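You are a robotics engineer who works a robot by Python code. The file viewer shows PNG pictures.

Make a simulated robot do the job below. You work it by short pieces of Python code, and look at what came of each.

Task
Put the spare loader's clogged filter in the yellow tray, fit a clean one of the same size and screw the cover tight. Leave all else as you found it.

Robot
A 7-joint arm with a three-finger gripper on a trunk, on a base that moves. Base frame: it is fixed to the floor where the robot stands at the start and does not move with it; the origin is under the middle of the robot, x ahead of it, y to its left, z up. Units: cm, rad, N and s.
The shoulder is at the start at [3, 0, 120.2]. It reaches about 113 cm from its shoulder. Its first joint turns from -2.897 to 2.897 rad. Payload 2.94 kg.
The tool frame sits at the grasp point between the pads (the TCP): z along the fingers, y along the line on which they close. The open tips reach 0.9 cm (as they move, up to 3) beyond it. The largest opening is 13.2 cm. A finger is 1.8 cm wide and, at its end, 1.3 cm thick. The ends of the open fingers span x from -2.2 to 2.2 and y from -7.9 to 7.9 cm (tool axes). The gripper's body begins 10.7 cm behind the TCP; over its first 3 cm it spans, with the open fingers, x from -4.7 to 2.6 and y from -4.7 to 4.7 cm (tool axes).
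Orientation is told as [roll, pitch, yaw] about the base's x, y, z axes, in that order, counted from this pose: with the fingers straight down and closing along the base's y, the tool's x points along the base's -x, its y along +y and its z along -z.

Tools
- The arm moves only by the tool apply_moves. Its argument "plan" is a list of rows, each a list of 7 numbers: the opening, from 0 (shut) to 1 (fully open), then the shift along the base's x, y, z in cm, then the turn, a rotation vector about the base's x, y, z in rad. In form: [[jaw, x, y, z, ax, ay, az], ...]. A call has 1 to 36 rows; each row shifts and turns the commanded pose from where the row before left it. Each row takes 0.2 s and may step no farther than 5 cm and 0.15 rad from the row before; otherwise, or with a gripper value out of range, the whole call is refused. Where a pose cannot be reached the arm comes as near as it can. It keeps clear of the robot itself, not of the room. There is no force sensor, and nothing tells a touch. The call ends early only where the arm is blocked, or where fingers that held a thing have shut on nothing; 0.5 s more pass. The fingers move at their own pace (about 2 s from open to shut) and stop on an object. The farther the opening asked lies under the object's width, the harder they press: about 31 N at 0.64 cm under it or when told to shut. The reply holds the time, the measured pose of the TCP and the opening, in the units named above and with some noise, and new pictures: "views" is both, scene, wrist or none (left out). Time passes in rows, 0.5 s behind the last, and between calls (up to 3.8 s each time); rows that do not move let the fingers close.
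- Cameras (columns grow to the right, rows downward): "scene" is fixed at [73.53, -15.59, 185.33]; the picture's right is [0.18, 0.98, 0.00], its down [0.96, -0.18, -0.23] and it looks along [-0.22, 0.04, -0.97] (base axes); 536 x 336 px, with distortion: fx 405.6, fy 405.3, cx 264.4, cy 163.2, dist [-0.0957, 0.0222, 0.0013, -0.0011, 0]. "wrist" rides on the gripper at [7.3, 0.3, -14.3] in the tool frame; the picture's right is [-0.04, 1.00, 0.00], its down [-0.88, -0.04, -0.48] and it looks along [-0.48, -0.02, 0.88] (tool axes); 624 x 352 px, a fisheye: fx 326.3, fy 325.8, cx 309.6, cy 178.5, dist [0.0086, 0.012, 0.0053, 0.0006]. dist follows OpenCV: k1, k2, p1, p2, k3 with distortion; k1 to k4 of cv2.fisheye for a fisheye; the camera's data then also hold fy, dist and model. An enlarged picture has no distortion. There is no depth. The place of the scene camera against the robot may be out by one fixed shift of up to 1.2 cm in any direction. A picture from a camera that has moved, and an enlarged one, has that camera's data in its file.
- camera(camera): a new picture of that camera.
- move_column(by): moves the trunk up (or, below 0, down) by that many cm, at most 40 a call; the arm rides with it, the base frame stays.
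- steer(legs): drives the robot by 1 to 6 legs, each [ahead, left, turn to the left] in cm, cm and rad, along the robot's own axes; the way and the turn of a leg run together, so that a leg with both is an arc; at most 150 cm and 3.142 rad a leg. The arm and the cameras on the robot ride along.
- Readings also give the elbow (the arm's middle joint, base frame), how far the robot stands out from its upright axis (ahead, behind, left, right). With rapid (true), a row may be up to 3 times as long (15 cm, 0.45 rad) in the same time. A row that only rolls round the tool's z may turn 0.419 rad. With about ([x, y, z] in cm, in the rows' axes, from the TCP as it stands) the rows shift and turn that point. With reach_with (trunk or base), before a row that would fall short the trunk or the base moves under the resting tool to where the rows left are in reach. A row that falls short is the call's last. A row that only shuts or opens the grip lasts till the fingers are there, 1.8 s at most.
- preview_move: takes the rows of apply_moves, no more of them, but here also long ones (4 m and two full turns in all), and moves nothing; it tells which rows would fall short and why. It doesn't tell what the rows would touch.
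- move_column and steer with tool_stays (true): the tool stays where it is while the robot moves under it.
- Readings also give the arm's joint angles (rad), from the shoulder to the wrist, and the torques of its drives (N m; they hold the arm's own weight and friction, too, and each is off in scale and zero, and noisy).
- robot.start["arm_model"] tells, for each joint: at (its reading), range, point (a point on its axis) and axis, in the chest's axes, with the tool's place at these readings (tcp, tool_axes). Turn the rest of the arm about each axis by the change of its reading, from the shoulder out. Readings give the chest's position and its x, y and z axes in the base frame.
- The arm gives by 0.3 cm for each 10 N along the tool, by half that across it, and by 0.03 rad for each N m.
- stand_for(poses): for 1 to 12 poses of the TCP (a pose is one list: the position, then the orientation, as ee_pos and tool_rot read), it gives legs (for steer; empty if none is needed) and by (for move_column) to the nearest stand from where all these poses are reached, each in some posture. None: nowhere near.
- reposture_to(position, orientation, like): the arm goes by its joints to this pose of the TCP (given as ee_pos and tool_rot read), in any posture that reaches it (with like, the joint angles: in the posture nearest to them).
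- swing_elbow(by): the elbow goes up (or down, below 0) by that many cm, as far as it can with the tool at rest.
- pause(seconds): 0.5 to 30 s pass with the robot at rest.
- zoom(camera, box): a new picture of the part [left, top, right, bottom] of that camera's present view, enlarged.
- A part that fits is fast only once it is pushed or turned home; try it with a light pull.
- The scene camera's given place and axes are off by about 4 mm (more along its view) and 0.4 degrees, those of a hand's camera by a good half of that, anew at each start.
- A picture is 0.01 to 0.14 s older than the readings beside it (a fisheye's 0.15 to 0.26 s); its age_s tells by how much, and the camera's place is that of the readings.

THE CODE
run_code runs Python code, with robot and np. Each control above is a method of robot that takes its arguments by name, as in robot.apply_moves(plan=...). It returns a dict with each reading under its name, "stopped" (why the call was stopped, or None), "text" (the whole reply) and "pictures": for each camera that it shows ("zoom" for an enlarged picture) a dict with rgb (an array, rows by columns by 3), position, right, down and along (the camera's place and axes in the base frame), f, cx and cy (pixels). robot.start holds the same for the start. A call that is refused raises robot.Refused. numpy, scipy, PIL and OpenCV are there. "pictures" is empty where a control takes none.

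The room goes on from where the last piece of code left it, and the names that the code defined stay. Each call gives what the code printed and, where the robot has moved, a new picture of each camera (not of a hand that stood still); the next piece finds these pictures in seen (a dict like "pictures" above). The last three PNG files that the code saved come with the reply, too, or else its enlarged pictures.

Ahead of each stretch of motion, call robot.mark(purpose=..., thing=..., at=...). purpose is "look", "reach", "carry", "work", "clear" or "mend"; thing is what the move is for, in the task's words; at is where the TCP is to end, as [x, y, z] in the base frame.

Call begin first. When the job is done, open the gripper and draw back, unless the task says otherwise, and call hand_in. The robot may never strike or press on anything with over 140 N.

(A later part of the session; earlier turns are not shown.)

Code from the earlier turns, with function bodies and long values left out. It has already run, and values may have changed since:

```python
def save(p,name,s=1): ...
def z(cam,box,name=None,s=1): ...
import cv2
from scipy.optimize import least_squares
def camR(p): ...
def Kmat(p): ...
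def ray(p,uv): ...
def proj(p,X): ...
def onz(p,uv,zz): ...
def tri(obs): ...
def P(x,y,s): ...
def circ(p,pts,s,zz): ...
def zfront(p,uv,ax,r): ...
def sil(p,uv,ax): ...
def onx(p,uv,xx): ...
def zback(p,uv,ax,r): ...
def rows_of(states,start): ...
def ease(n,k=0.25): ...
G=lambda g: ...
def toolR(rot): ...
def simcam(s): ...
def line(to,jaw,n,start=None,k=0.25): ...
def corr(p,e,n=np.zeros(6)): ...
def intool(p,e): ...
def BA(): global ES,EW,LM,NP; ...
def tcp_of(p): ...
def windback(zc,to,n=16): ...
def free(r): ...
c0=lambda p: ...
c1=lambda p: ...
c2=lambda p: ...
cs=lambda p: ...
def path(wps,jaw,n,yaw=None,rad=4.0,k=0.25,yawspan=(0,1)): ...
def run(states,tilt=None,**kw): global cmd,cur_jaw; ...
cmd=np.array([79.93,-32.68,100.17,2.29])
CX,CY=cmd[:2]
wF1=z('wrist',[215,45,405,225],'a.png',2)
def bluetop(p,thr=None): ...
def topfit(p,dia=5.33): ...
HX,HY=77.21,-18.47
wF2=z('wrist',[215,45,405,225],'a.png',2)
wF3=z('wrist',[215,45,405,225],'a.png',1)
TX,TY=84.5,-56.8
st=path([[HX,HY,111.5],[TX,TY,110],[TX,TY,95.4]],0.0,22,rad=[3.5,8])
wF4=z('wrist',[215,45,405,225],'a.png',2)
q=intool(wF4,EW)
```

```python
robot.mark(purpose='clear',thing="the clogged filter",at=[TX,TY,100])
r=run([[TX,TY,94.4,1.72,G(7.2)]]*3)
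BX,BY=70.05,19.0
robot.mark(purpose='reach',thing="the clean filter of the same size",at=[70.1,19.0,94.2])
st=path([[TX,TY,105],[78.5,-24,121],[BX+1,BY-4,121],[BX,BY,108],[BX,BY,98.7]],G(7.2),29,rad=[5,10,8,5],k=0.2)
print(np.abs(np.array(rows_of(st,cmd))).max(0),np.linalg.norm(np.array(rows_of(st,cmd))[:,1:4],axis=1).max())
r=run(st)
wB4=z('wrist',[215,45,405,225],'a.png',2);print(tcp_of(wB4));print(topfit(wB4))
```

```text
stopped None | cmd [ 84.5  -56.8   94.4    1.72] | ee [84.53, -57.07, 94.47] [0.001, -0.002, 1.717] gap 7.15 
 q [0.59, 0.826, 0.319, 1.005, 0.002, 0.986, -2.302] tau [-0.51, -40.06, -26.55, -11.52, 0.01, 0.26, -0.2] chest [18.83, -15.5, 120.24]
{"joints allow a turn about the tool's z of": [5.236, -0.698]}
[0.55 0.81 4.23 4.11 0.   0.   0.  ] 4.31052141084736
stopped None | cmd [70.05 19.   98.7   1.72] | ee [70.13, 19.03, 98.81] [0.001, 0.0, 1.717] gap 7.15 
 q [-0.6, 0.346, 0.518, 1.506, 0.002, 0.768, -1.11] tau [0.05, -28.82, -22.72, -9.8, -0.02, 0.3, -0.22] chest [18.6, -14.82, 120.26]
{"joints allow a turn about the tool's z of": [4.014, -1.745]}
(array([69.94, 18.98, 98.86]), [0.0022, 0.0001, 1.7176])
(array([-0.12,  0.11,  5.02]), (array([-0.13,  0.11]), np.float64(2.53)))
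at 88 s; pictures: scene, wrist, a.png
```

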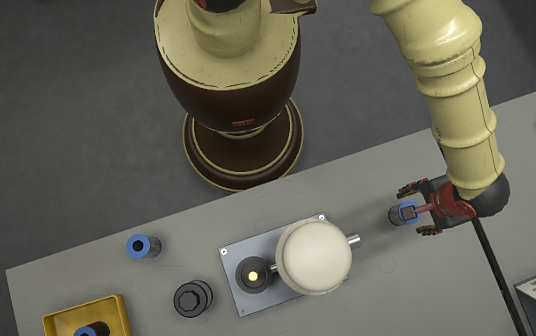

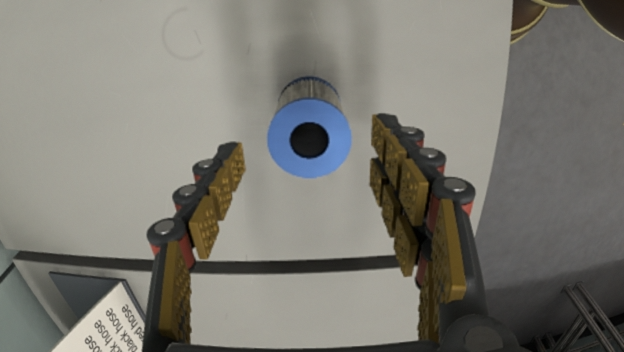

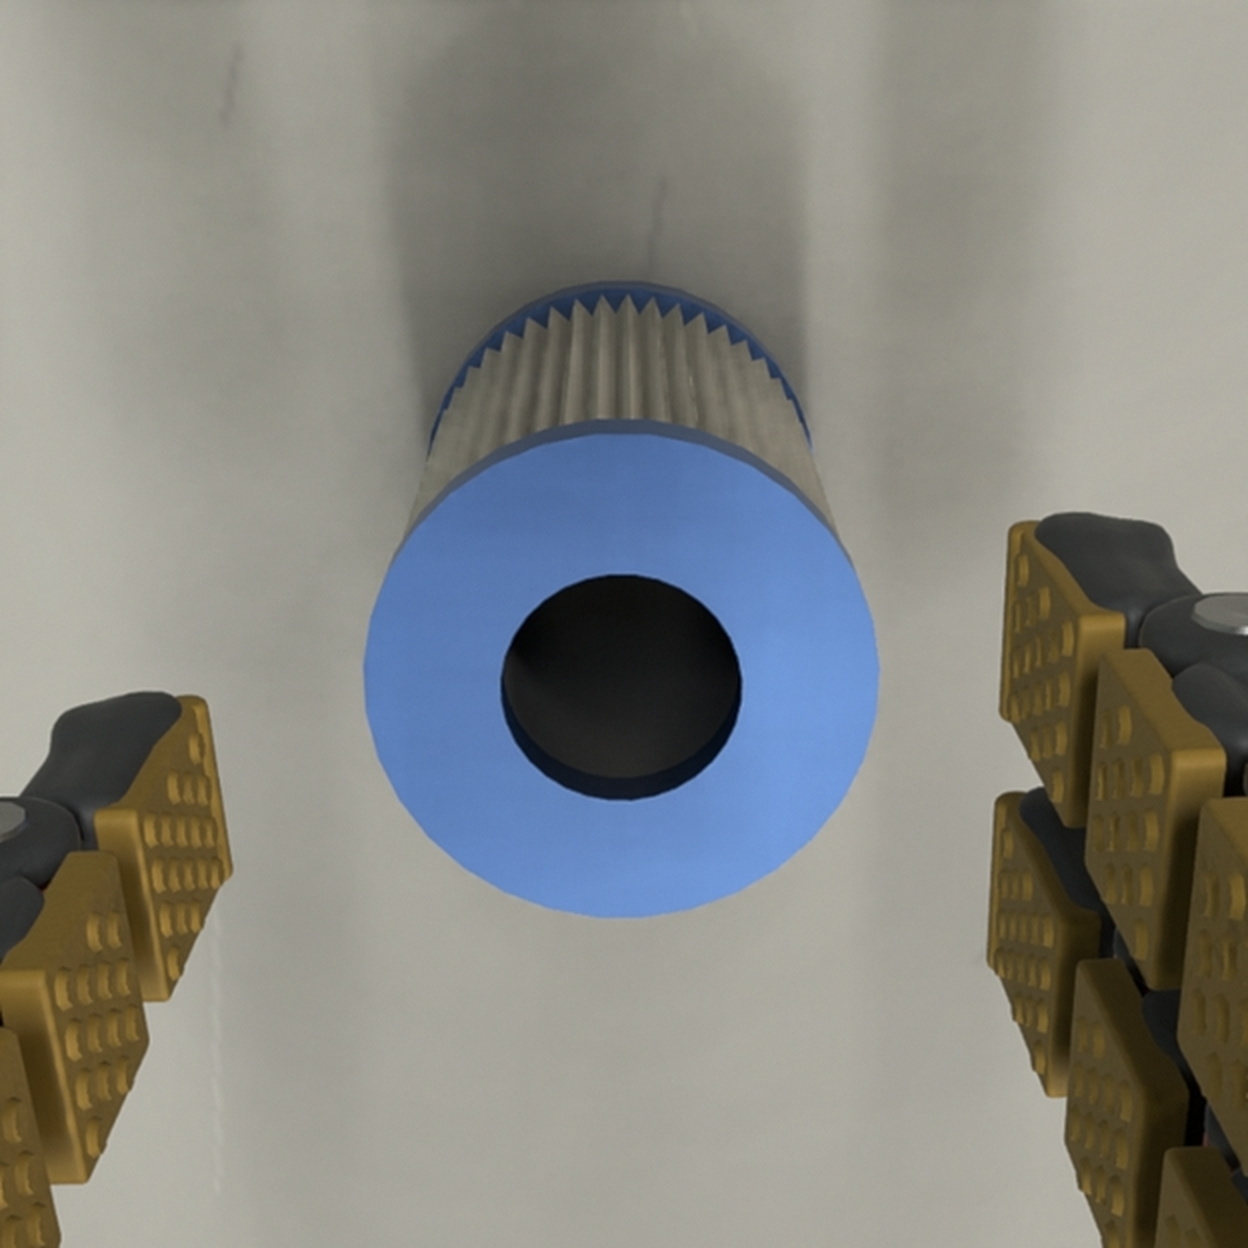

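```python
BX,BY=69.96,19.02
st=line([BX,BY,93.97,1.72],G(6.6),4)
st+=[st[-1][:4]+[0.0]]
r=run(st)
wB5=z('wrist',[215,45,405,225],'a.png',2);print(tcp_of(wB5));print(topfit(wB5))
```

```text
stopped None | cmd [69.96 19.02 93.97  1.72] | ee [70.04, 19.04, 94.15] [0.005, -0.001, 1.716] gap 5.16 
 q [-0.6, 0.424, 0.524, 1.51, 0.007, 0.682, -1.115] tau [-0.45, -29.76, -22.28, -8.39, 0.07, 0.26, -0.3] chest [18.69, -14.71, 120.32]
{"joints allow a turn about the tool's z of": [4.014, -1.745]}
(array([69.96, 18.97, 94.13]), [0.0039, -0.001, 1.7178])
(array([-0.18,  0.04,  0.18]), (array([-0.18,  0.04]), np.float64(2.53)))
at 90 s; pictures: scene, wrist, a.png
```

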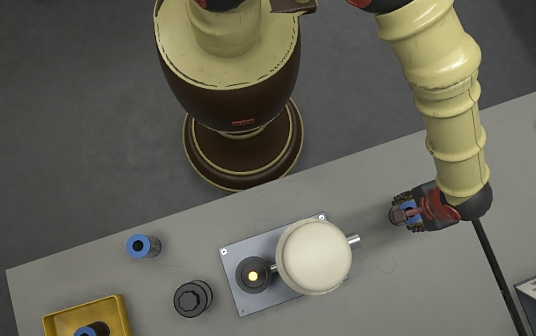

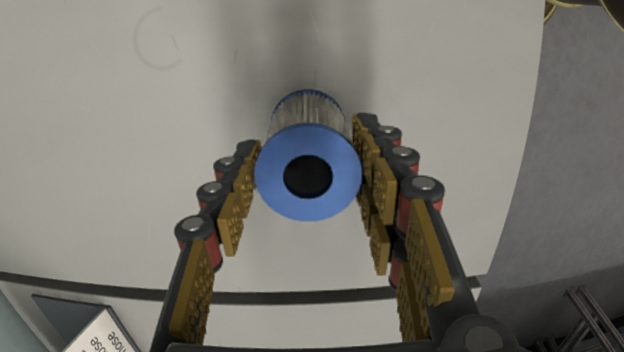

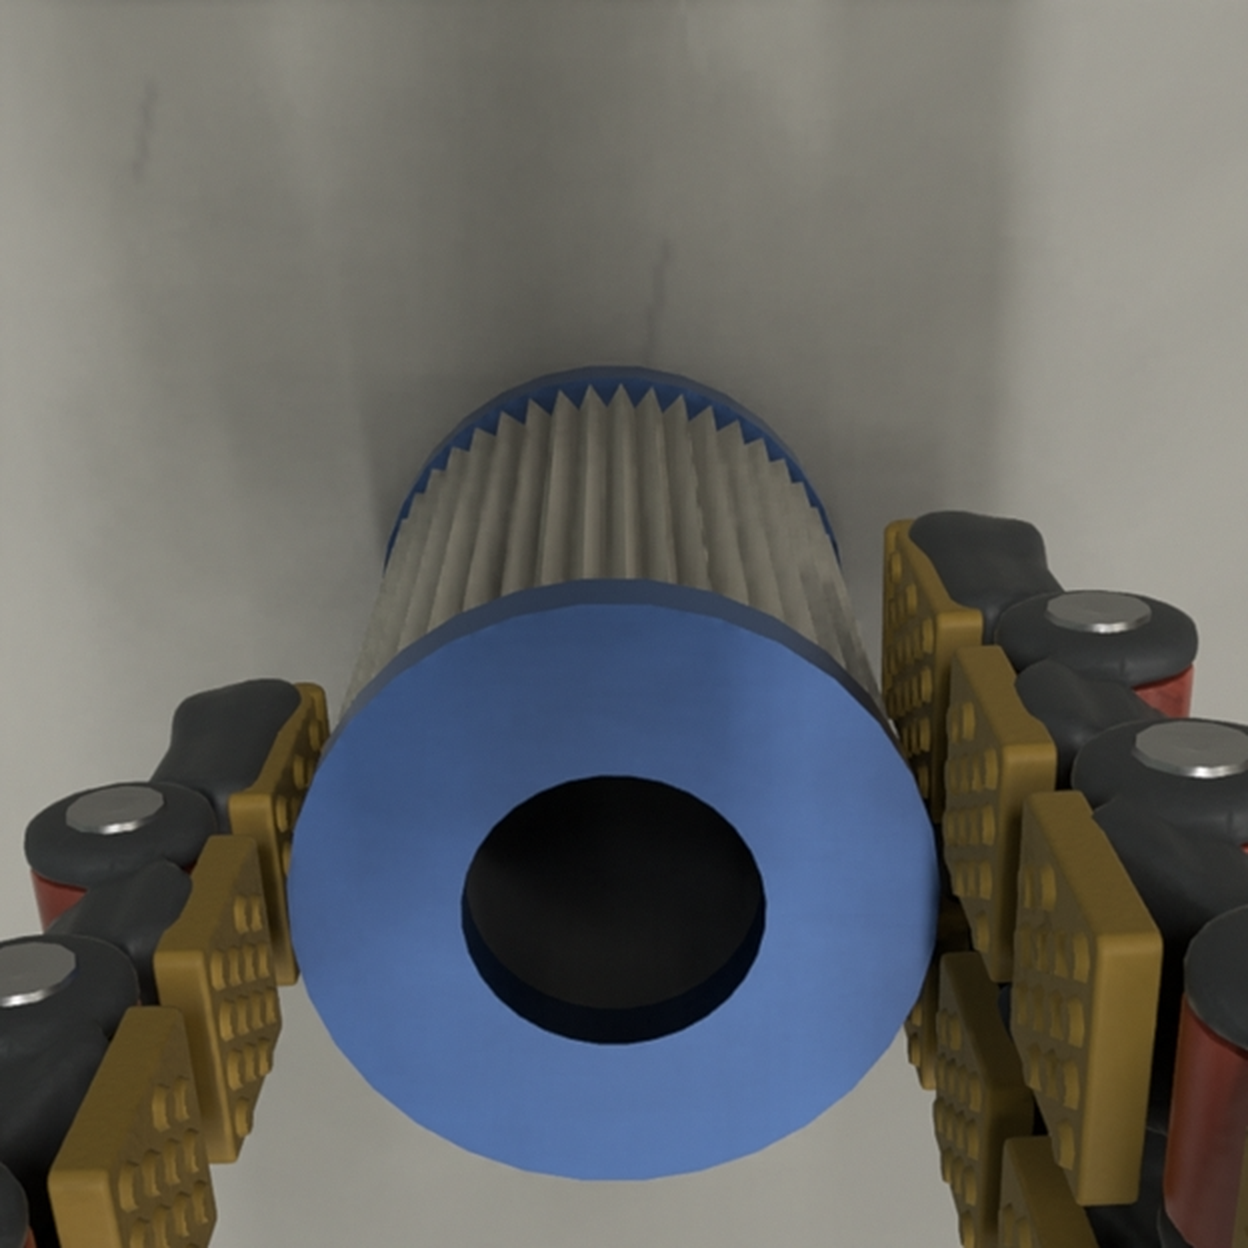

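```python
robot.mark(purpose='carry',thing="the clean filter",at=[77.3,-18.6,101.1])
st=path([[BX,BY,106],[BX+1.5,BY-8,124.5],[HX,HY,124.5],[HX,HY,107.2]],0.0,25,rad=[6,8,5],k=0.25)
a=np.array(st);print(np.linalg.norm(np.array(rows_of(st,cmd))[:,1:4],axis=1).max())
clr=np.maximum(np.linalg.norm(a[:,:2]-[75.2,-6.3],axis=1)-6.2-2.7,a[:,2]-8.2-113);print(clr.min())
assert clr.min()>2
r=run(st)
wB6=z('wrist',[215,45,405,225],'a.png',2);print(tcp_of(wB6));print(topfit(wB6))
```

```text
3.6985698613047764
2.743309547027607
stopped None | cmd [ 77.21 -18.47 107.2    1.72] | ee [77.28, -18.6, 107.41] [0.005, 0.004, 1.715] gap 5.16 
 q [0.066, 0.195, 0.461, 1.606, -0.005, 0.88, -1.773] tau [-0.5, -26.79, -22.82, -10.63, -0.04, 0.39, -0.15] chest [18.59, -15.13, 120.49]
{"joints allow a turn about the tool's z of": [4.712, -1.222]}
(array([ 77.15, -18.51, 107.4 ]), [0.0069, 0.0037, 1.7189])
(array([-0.18,  0.04,  0.18]), (array([-0.18,  0.04]), np.float64(2.53)))
at 96 s; pictures: scene, wrist, a.png
```

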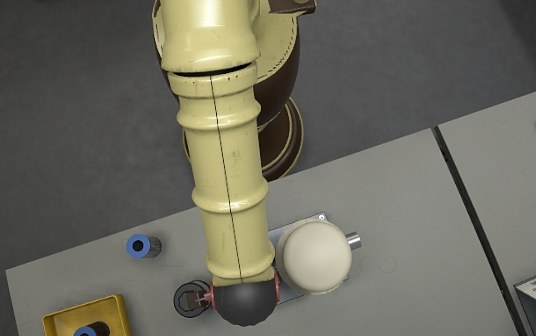

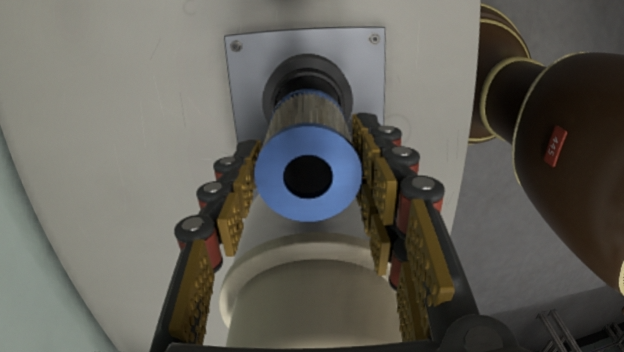

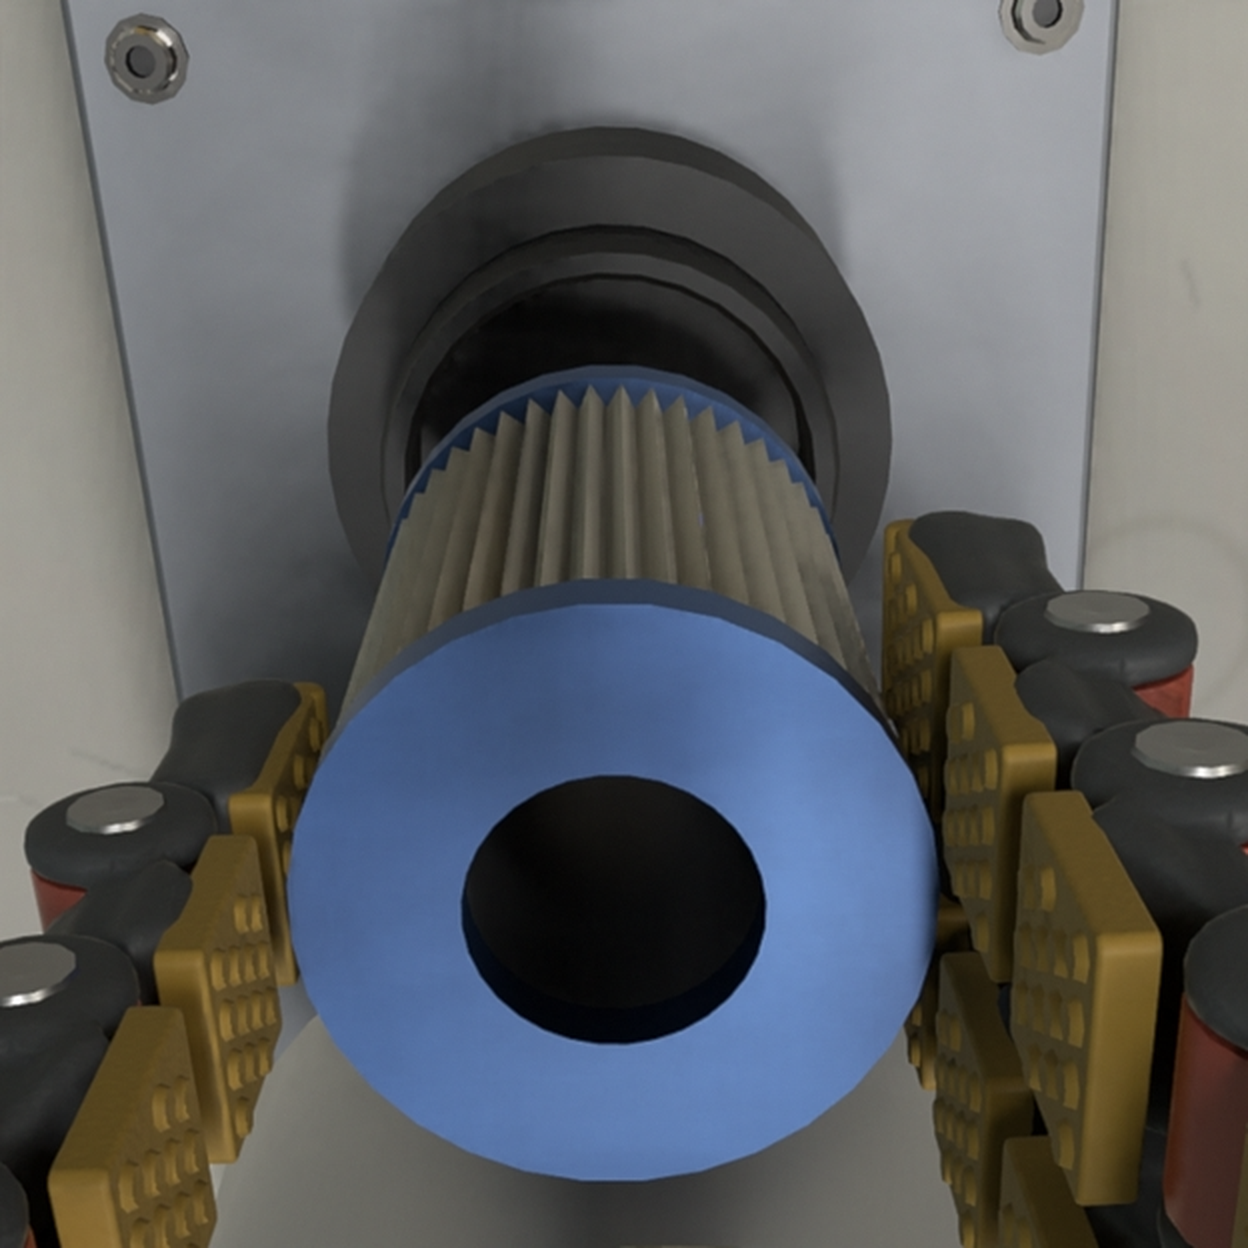

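```python
q=intool(wB6,EW)
body=[(328,440),(348,340),(608,156),(865,325),(891,440),(872,540),(352,545)]
for d in (14.0,14.3,14.6): print(d,circ(q,body,2,d))
for p,b in [(wB6,[(141,61),(1047,11)]),(wF2,[(50,97),(1150,37)]),(wF1,[(113,49),(1069,-2)])]:
    q=intool(p,EW);X0=onz(q,[P(*a,2) for a in b],10.);X1=onz(q,[P(*a,2) for a in b],20.)
    l0,l1=[np.linalg.norm(X[0]-X[1]) for X in (X0,X1)];L=np.linalg.norm(LM['b1']-LM['b2']);d=10+10*(L-l0)/(l1-l0)
    print(onz(q,[P(*a,2) for a in b],d).mean(0))
```

```text
14.0 (array([-0.06, -0.04]), np.float64(8.08))
14.3 (array([-0.14, -0.05]), np.float64(8.16))
14.6 (array([-0.22, -0.05]), np.float64(8.25))
[ 5.06 -0.09 19.97]
[ 5.12  0.06 13.76]
[ 5.35 -0.1  18.28]
at 96 s; pictures: none, as the robot has not moved
```

```python
HX,HY=77.25,-18.49
r=run([[HX,HY,zz,1.72,0.0] for zz in (106.6,106.0,105.4,104.7,103.9,103.1,102.4,101.9,101.6)])
wB7=z('wrist',[215,45,405,225],'a.png',2);print(tcp_of(wB7));print(topfit(wB7))
```

```text
stopped None | cmd [ 77.25 -18.49 101.6    1.72] | ee [77.23, -18.68, 101.64] [0.003, 0.004, 1.715] gap 5.16 
 q [0.068, 0.248, 0.511, 1.611, -0.003, 0.77, -1.775] tau [-0.33, -27.56, -21.98, -8.9, -0.18, 0.8, -0.18] chest [18.81, -15.19, 120.54]
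{"joints allow a turn about the tool's z of": [4.712, -1.222]}
(array([ 77.07, -18.71, 101.76]), [0.0033, 0.0042, 1.7164])
(array([-0.15,  0.04,  0.15]), (array([-0.16,  0.04]), np.float64(2.53)))
at 98 s; pictures: scene, wrist, a.png
```

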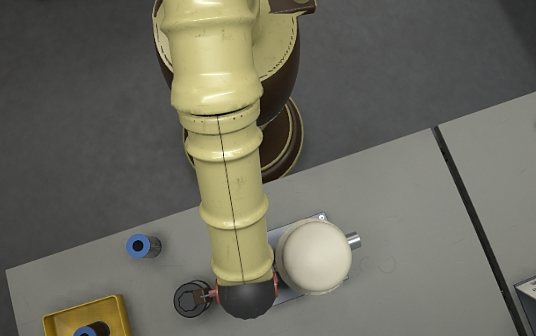

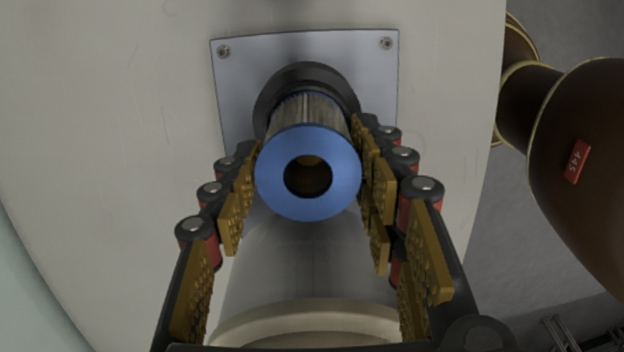

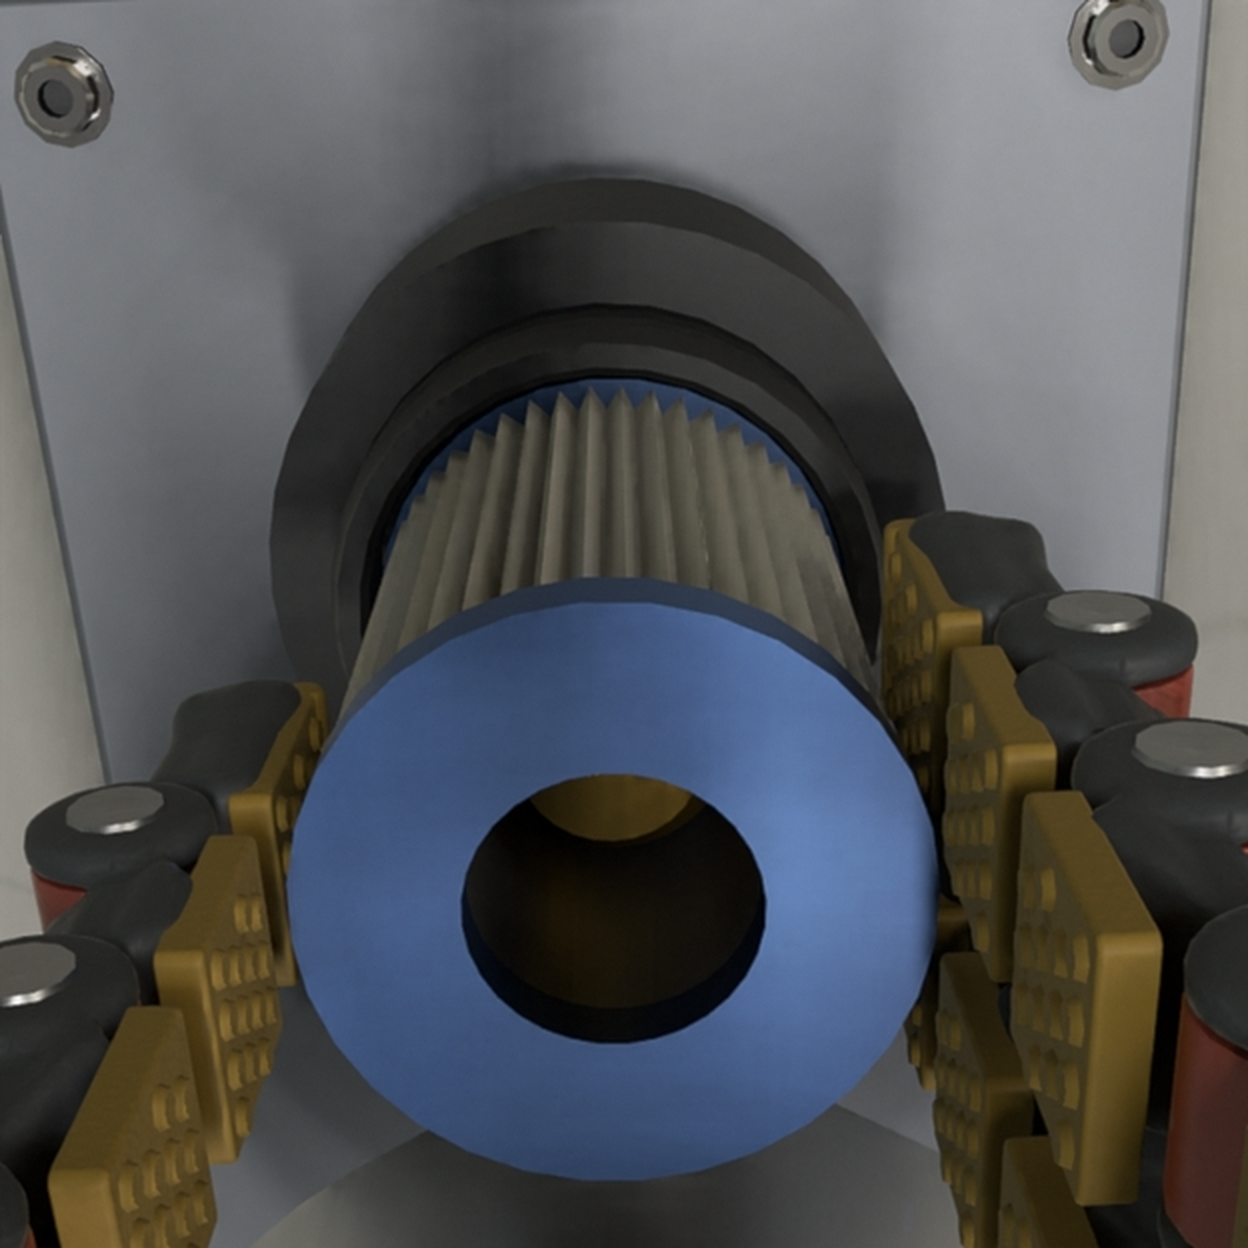

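```python
robot.mark(purpose='work',thing="the clean filter",at=[77.3,-18.6,101.1])
r=run([[HX,HY,zz,1.72,0.0] for zz in (101.2,100.8,100.5,100.3)])
wB8=z('wrist',[215,45,405,225],'a.png',2);print(tcp_of(wB8));print(topfit(wB8))
```

```text
stopped None | cmd [ 77.25 -18.49 100.3    1.72] | ee [77.22, -18.63, 100.96] [0.002, 0.001, 1.714] gap 5.16 
 q [0.07, 0.258, 0.518, 1.606, -0.002, 0.757, -1.778] tau [0.89, -20.61, -16.96, -5.77, -0.4, 0.62, -0.18] chest [18.58, -15.02, 120.42]
{"joints allow a turn about the tool's z of": [4.712, -1.222]}
(array([ 77.09, -18.66, 101.1 ]), [0.0021, 0.0034, 1.717])
(array([-0.15,  0.04,  0.15]), (array([-0.15,  0.03]), np.float64(2.55)))
at 99 s; pictures: scene, wrist, a.png
```

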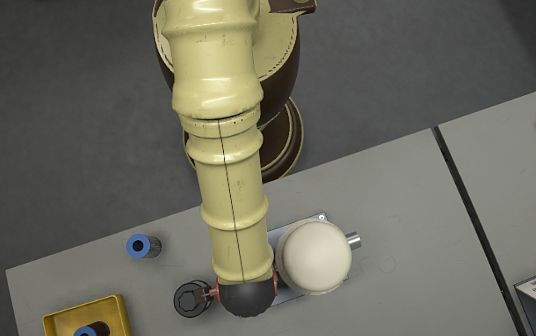

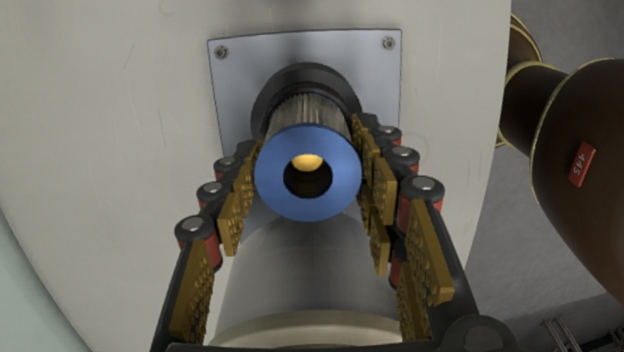

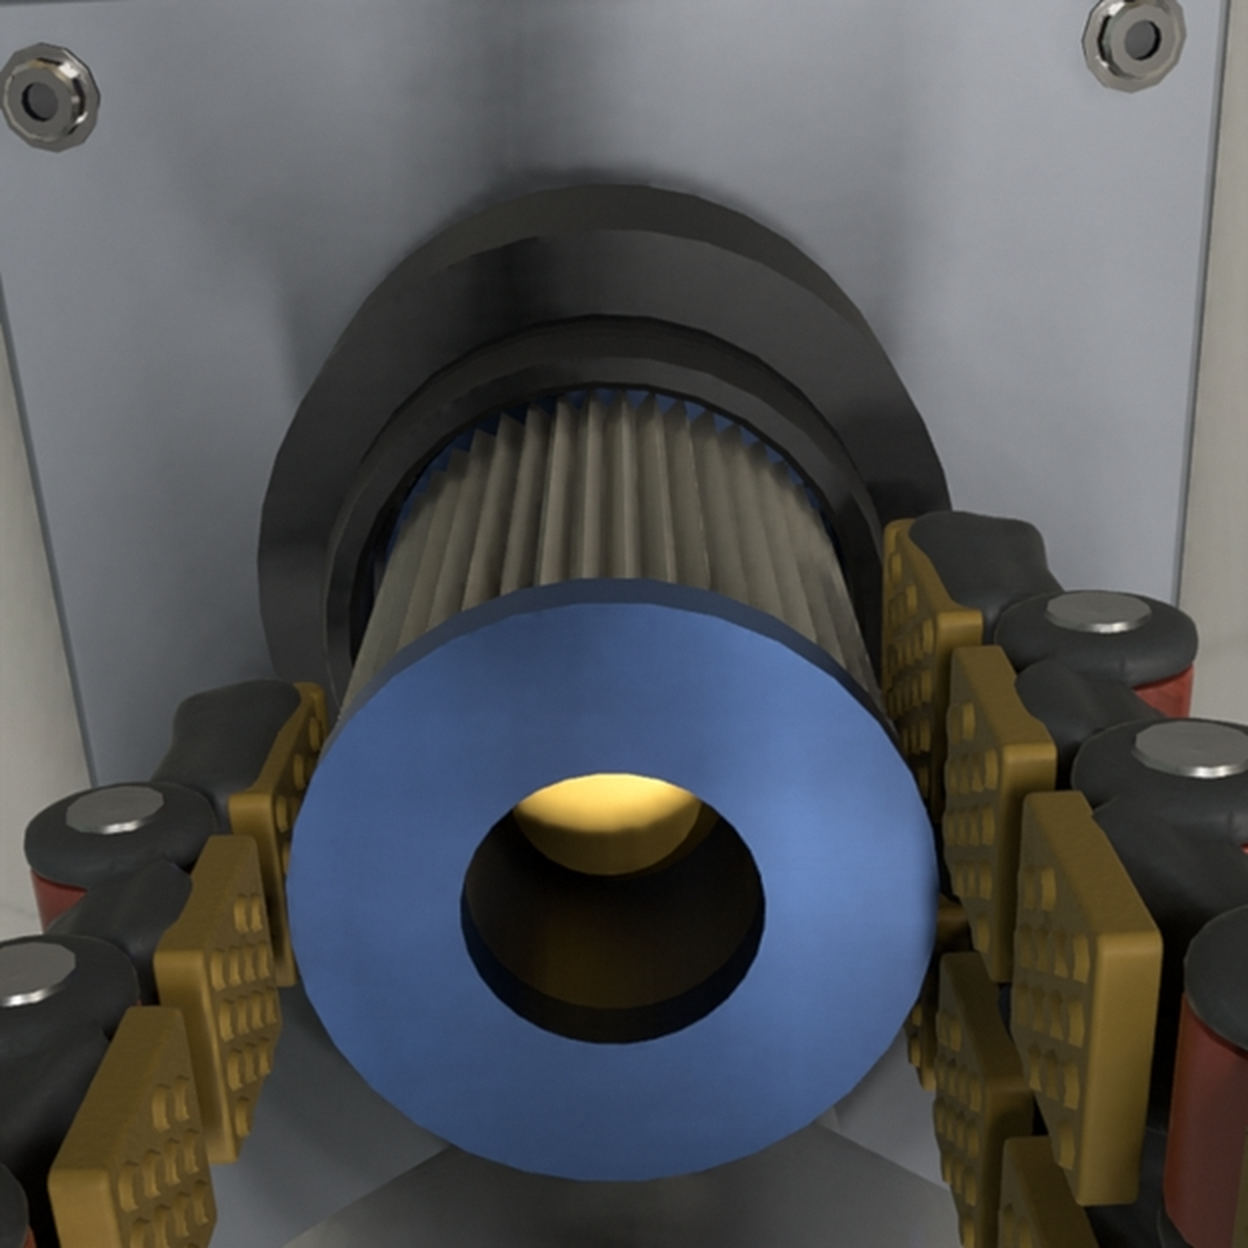

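```python
r=run([[HX,HY,zz,1.72,0.0] for zz in (100.9,101.25)])
wB9=z('wrist',[215,45,405,225],'a.png',2);print(tcp_of(wB9));print(topfit(wB9))
```

```text
stopped None | cmd [ 77.25 -18.49 101.25   1.72] | ee [77.25, -18.59, 101.37] [-0.003, 0.002, 1.716] gap 5.16 
 q [0.07, 0.246, 0.517, 1.614, 0.0, 0.759, -1.78] tau [0.9, -27.25, -21.32, -8.07, -0.44, 1.42, -0.2] chest [18.82, -15.1, 120.38]
{"joints allow a turn about the tool's z of": [4.712, -1.222]}
(array([ 77.17, -18.64, 101.58]), [-0.0016, 0.0009, 1.7176])
(array([-0.15,  0.04,  0.15]), (array([-0.16,  0.03]), np.float64(2.54)))
at 100 s; pictures: scene, wrist, a.png
```

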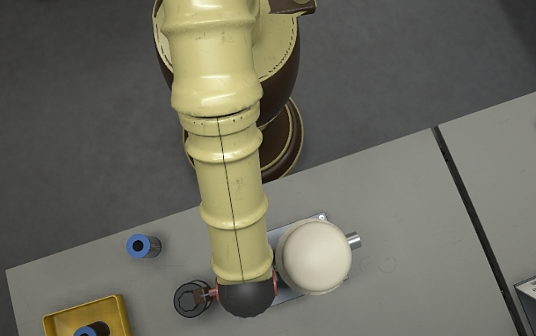

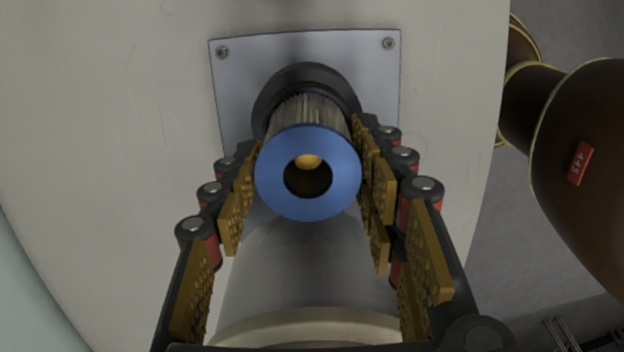

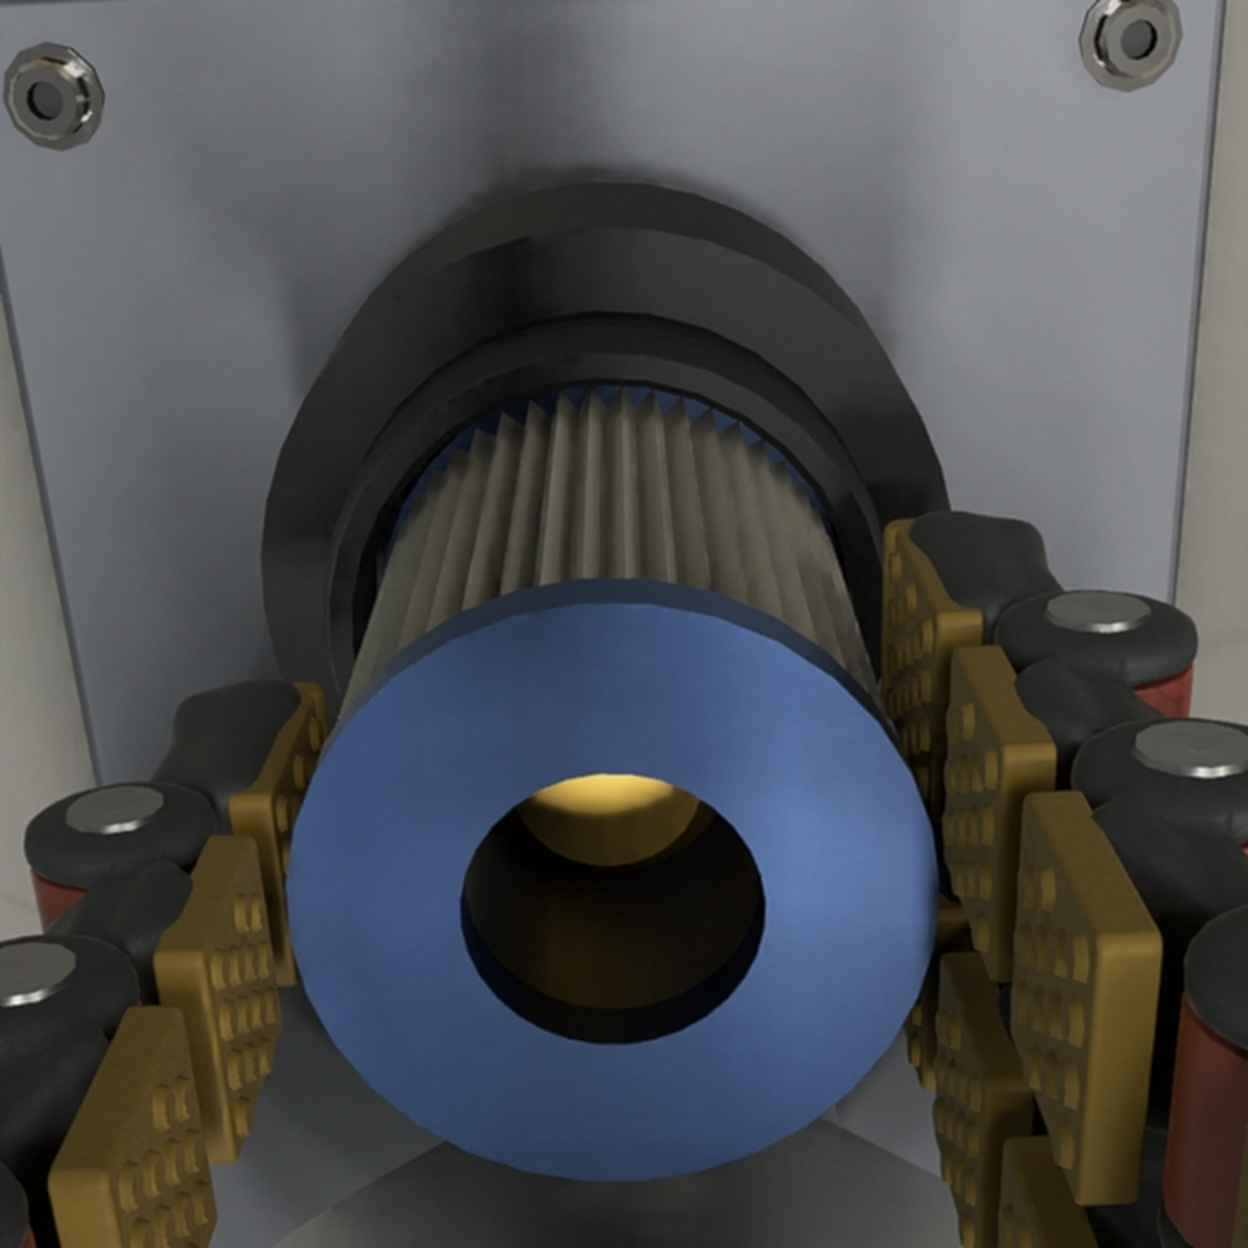

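```python
def bolts(p,guess):
    im=cv2.resize(np.asarray(p['rgb']).astype('uint8'),None,fx=2,fy=2,interpolation=cv2.INTER_CUBIC).mean(2).astype('float32')
    ref=cv2.resize(np.asarray(wF2['rgb']).astype('uint8'),None,fx=2,fy=2,interpolation=cv2.INTER_CUBIC).mean(2).astype('float32')
    out=[]
    for (x,y) in [(50,97),(1150,37)]:
        t=ref[y-28:y+29,x-28:x+29];x0=max(0,x-70);y0_=max(0,y-60)
        m=cv2.matchTemplate(im[y0_:y+60,x0:x+70],t,cv2.TM_CCOEFF_NORMED);j,i=np.unravel_index(m.argmax(),m.shape)
        sub=lambda a,b,c:0.5*(a-c)/(a-2*b+c)
        out.append((x0+i+28+sub(*m[j,i-1:i+2]),y0_+j+28+sub(*m[j-1:j+2,i])))
    q=intool(p,EW);X0=onz(q,[P(*a,2) for a in out],10.);X1=onz(q,[P(*a,2) for a in out],20.)
    l0,l1=[np.linalg.norm(X[0]-X[1]) for X in (X0,X1)];L=np.linalg.norm(LM['b1']-LM['b2']);d=10+10*(L-l0)/(l1-l0)
    return onz(q,[P(*a,2) for a in out],d).mean(0)
for p in (wF2,wB7,wB8,wB9): print(bolts(p,None))
HX,HY=77.36,-18.46
st=[[77.31,HY,102.2,1.72,0.0]]+[[HX,HY,zz,1.72,0.0] for zz in (103.8,105.4,106.4,106.4,105.6,104.4,103.1,101.9,101.0,100.3,99.8,99.5)]
r=run(st)
wB10=z('wrist',[215,45,405,225],'a.png',2);print(tcp_of(wB10));print(topfit(wB10),bolts(wB10,None))
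```

```text
[ 5.12  0.06 13.76]
[ 5.06 -0.08 14.52]
[ 5.1  -0.06 13.68]
[ 5.09 -0.05 13.9 ]
stopped None | cmd [ 77.36 -18.46  99.5    1.72] | ee [77.33, -18.58, 100.05] [0.006, 0.002, 1.716] gap 5.16 
 q [0.07, 0.276, 0.522, 1.593, -0.002, 0.752, -1.777] tau [-0.19, -20.61, -16.98, -7.32, 0.08, -1.11, -0.32] chest [18.28, -15.08, 120.4]
{"joints allow a turn about the tool's z of": [4.712, -1.222]}
(array([ 77.29, -18.65, 100.28]), [0.0055, 0.0021, 1.7157])
(array([-0.16,  0.05, -0.43]), (array([-0.16,  0.04]), np.float64(2.55))) [ 5.12  0.01 13.06]
at 103 s; pictures: scene, wrist, a.png
```

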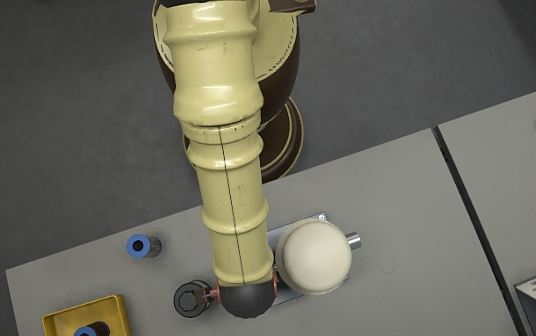

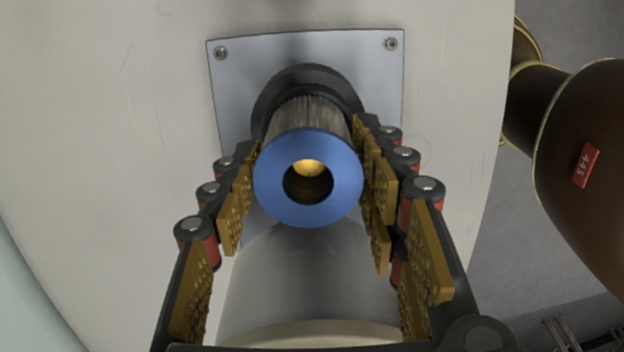

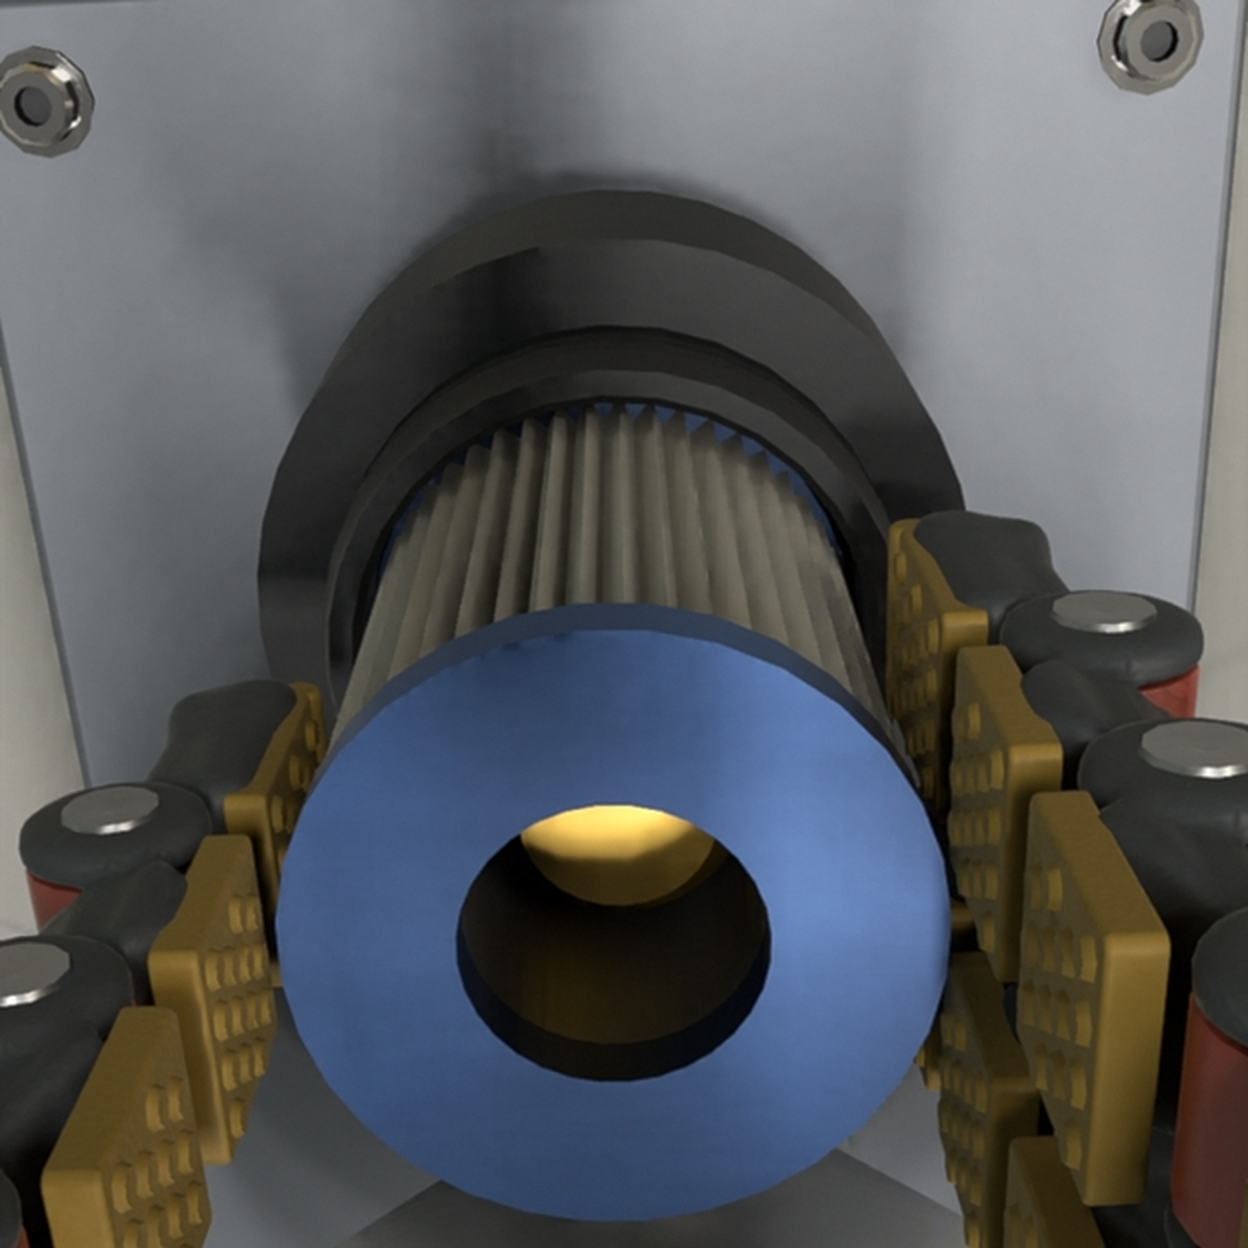

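```python
r=run([[HX,HY,zz,1.72,0.0] for zz in (100.0,100.35,100.6)])
wB11=z('wrist',[215,45,405,225],'a.png',1);print(tcp_of(wB11));print(topfit(wB11),bolts(wB11,None))
```

```text
stopped None | cmd [ 77.36 -18.46 100.6    1.72] | ee [77.4, -18.64, 100.57] [0.007, -0.001, 1.716] gap 5.16 
 q [0.07, 0.267, 0.522, 1.599, -0.002, 0.756, -1.778] tau [0.66, -28.61, -24.67, -11.42, -0.08, -0.23, -0.24] chest [18.67, -15.02, 120.52]
{"joints allow a turn about the tool's z of": [4.712, -1.222]}
(array([ 77.19, -18.67, 100.57]), [0.0071, 0.0002, 1.7179])
(array([-0.21,  0.05, -0.61]), (array([-0.2 ,  0.04]), np.float64(2.55))) [ 5.1   0.01 13.07]
at 104 s; pictures: scene, wrist, a.png
```

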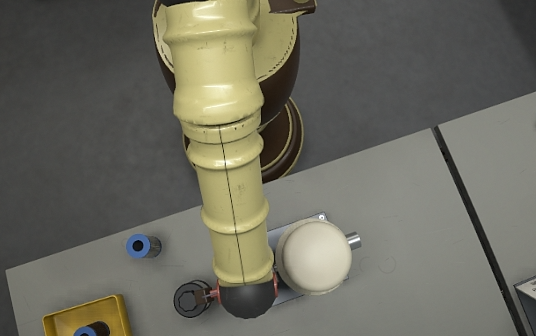

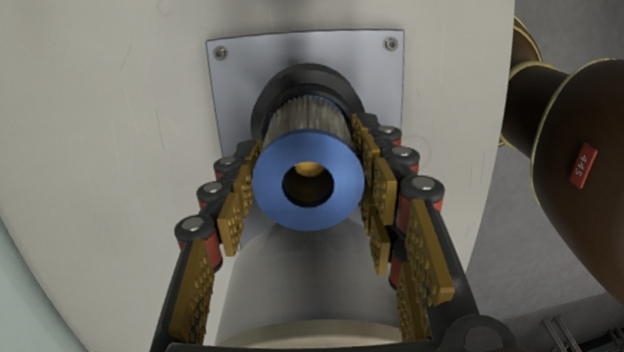

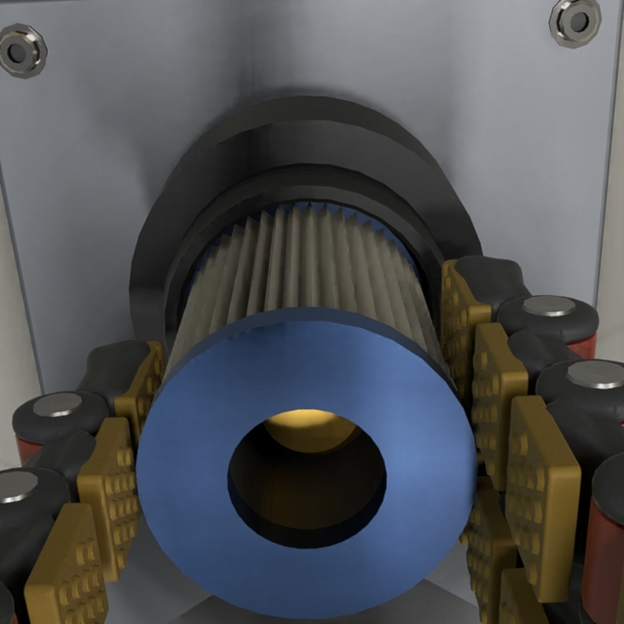

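```python
from scipy.ndimage import map_coordinates, gaussian_filter
def edgefit(p,depth,c0_,R,angs,chan,w=0.12):
    q=intool(p,EW);im=np.asarray(p['rgb']).astype(float);g=gaussian_filter(im@np.array(chan),0.8)
    c=np.array(c0_,float)
    for it in range(3):
        pts=[]
        for a in np.radians(angs):
            rr=np.linspace(R-w,R+w,61);X=np.c_[c[0]+rr*np.cos(a),c[1]+rr*np.sin(a),np.full(61,depth)]
            uv=proj(q,X);v=map_coordinates(g,[uv[:,1],uv[:,0]],order=3,prefilter=False);d=np.abs(np.gradient(v));pts.append(X[d.argmax(),:2])
        pts=np.array(pts)
        s=least_squares(lambda x:np.linalg.norm(pts-x[:2],axis=1)-x[2],np.r_[c,R],loss='soft_l1',f_scale=0.01);c=s.x[:2];R=s.x[2]
    return np.round(np.r_[c,R],3).tolist()
for nm,p,ft,by in [('old untouched',wF1,(0.18,-0.15,4.74),-0.14),('old gripped',wF2,(-.15,.03,.25),.07),('new1',wB8,(-.15,.04,.15),-.04),('new2',wB10,(-.16,.05,-.43),.05)]:
    top=edgefit(p,ft[2],ft[:2],1.25,np.arange(0,360,8),[-.3,0,1])
    post=edgefit(p,ft[2]+3.1,(ft[0],by),0.93,np.arange(110,251,4),[1,.5,-1],w=0.15)
    body=edgefit(p,ft[2]+7.8,(ft[0],by),4.08,np.r_[np.arange(-80,-35,3),np.arange(-10,72,3)],[1,1,1],w=0.15)
    print(nm,'top',top,'post',post,'body',body,'dy',round(top[1]-post[1],3),round(top[1]-body[1],3))
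save(wB11,'a.png',2)
```

```text
old untouched top [0.161, -0.154, 1.249] post [0.833, -0.247, 1.417] body [0.202, -0.121, 4.096] dy 0.093 -0.033
old gripped top [-0.163, 0.027, 1.256] post [0.241, -0.106, 1.133] body [-0.082, 0.075, 4.091] dy 0.133 -0.048
new1 top [-0.161, 0.037, 1.256] post [0.438, -0.078, 1.321] body [-0.08, -0.041, 4.089] dy 0.115 0.078
new2 top [-0.171, 0.045, 1.255] post [0.376, -0.086, 1.286] body [-0.087, 0.056, 4.093] dy 0.131 -0.011
at 104 s; pictures: a.png
```

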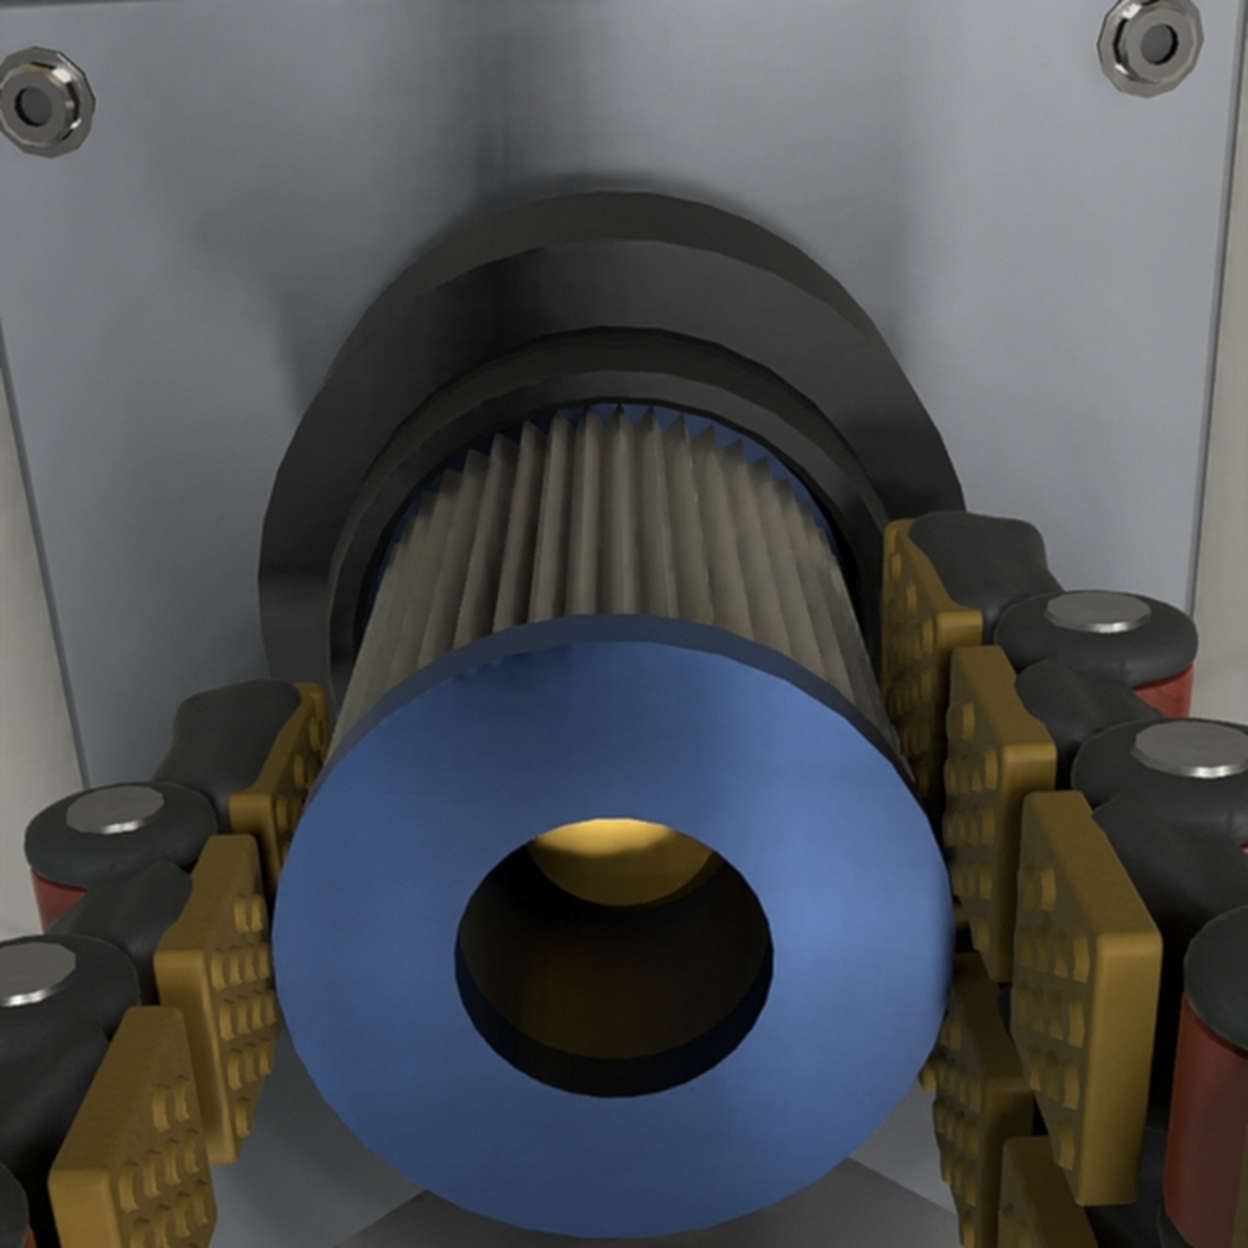

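```python
r=run([[HX-0.04,HY,100.15,1.72,0.0]])
p=z('wrist',[215,45,405,225]);ft=topfit(p)[0];b=bolts(p,None);print('seat',b[2]-ft[2])
assert b[2]-ft[2]<13.6
robot.mark(purpose='clear',thing="the clean filter",at=[77.3,-18.6,106])
r=run([[HX-0.04,HY,100.3,1.72,G(6.8)]]*3)
p=z('wrist',[215,45,405,225]);ft=topfit(p)[0];b=bolts(p,None);print('seat',b[2]-ft[2])
robot.mark(purpose='reach',thing="the cover",at=[80.1,-32.85,98.7])
st=path([[HX-0.04,HY,107.3],[CX,CY,107.3],[CX,CY,102.0]],G(6.8),12,yaw=2.29,rad=[2.5,4],yawspan=(.35,.95))
for s in st[6:]: s[4]=G(5.6)
r=run(st)
wC1=z('wrist',[215,45,405,225],'a.png',2);print(tcp_of(wC1))
sN=z('scene',[215,240,295,320],'b.png',2)
```

```text
stopped None | cmd [ 77.32 -18.46 100.15   1.72] | ee [77.36, -18.55, 100.26] [0.006, 0.002, 1.716] gap 5.16 
 q [0.07, 0.269, 0.525, 1.6, -0.002, 0.749, -1.777] tau [-0.29, -27.81, -23.78, -10.38, 0.01, 0.01, -0.21] chest [18.69, -15.03, 120.52]
{"joints allow a turn about the tool's z of": [4.712, -1.222]}
seat 13.671898786590415
Traceback (most recent call last):
  File "code55", line 3, in <module>
    assert b[2]-ft[2]<13.6
           ^^^^^^^^^^^^^^^
AssertionError
at 104 s; pictures: scene, wrist, 152_zoom.png
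```

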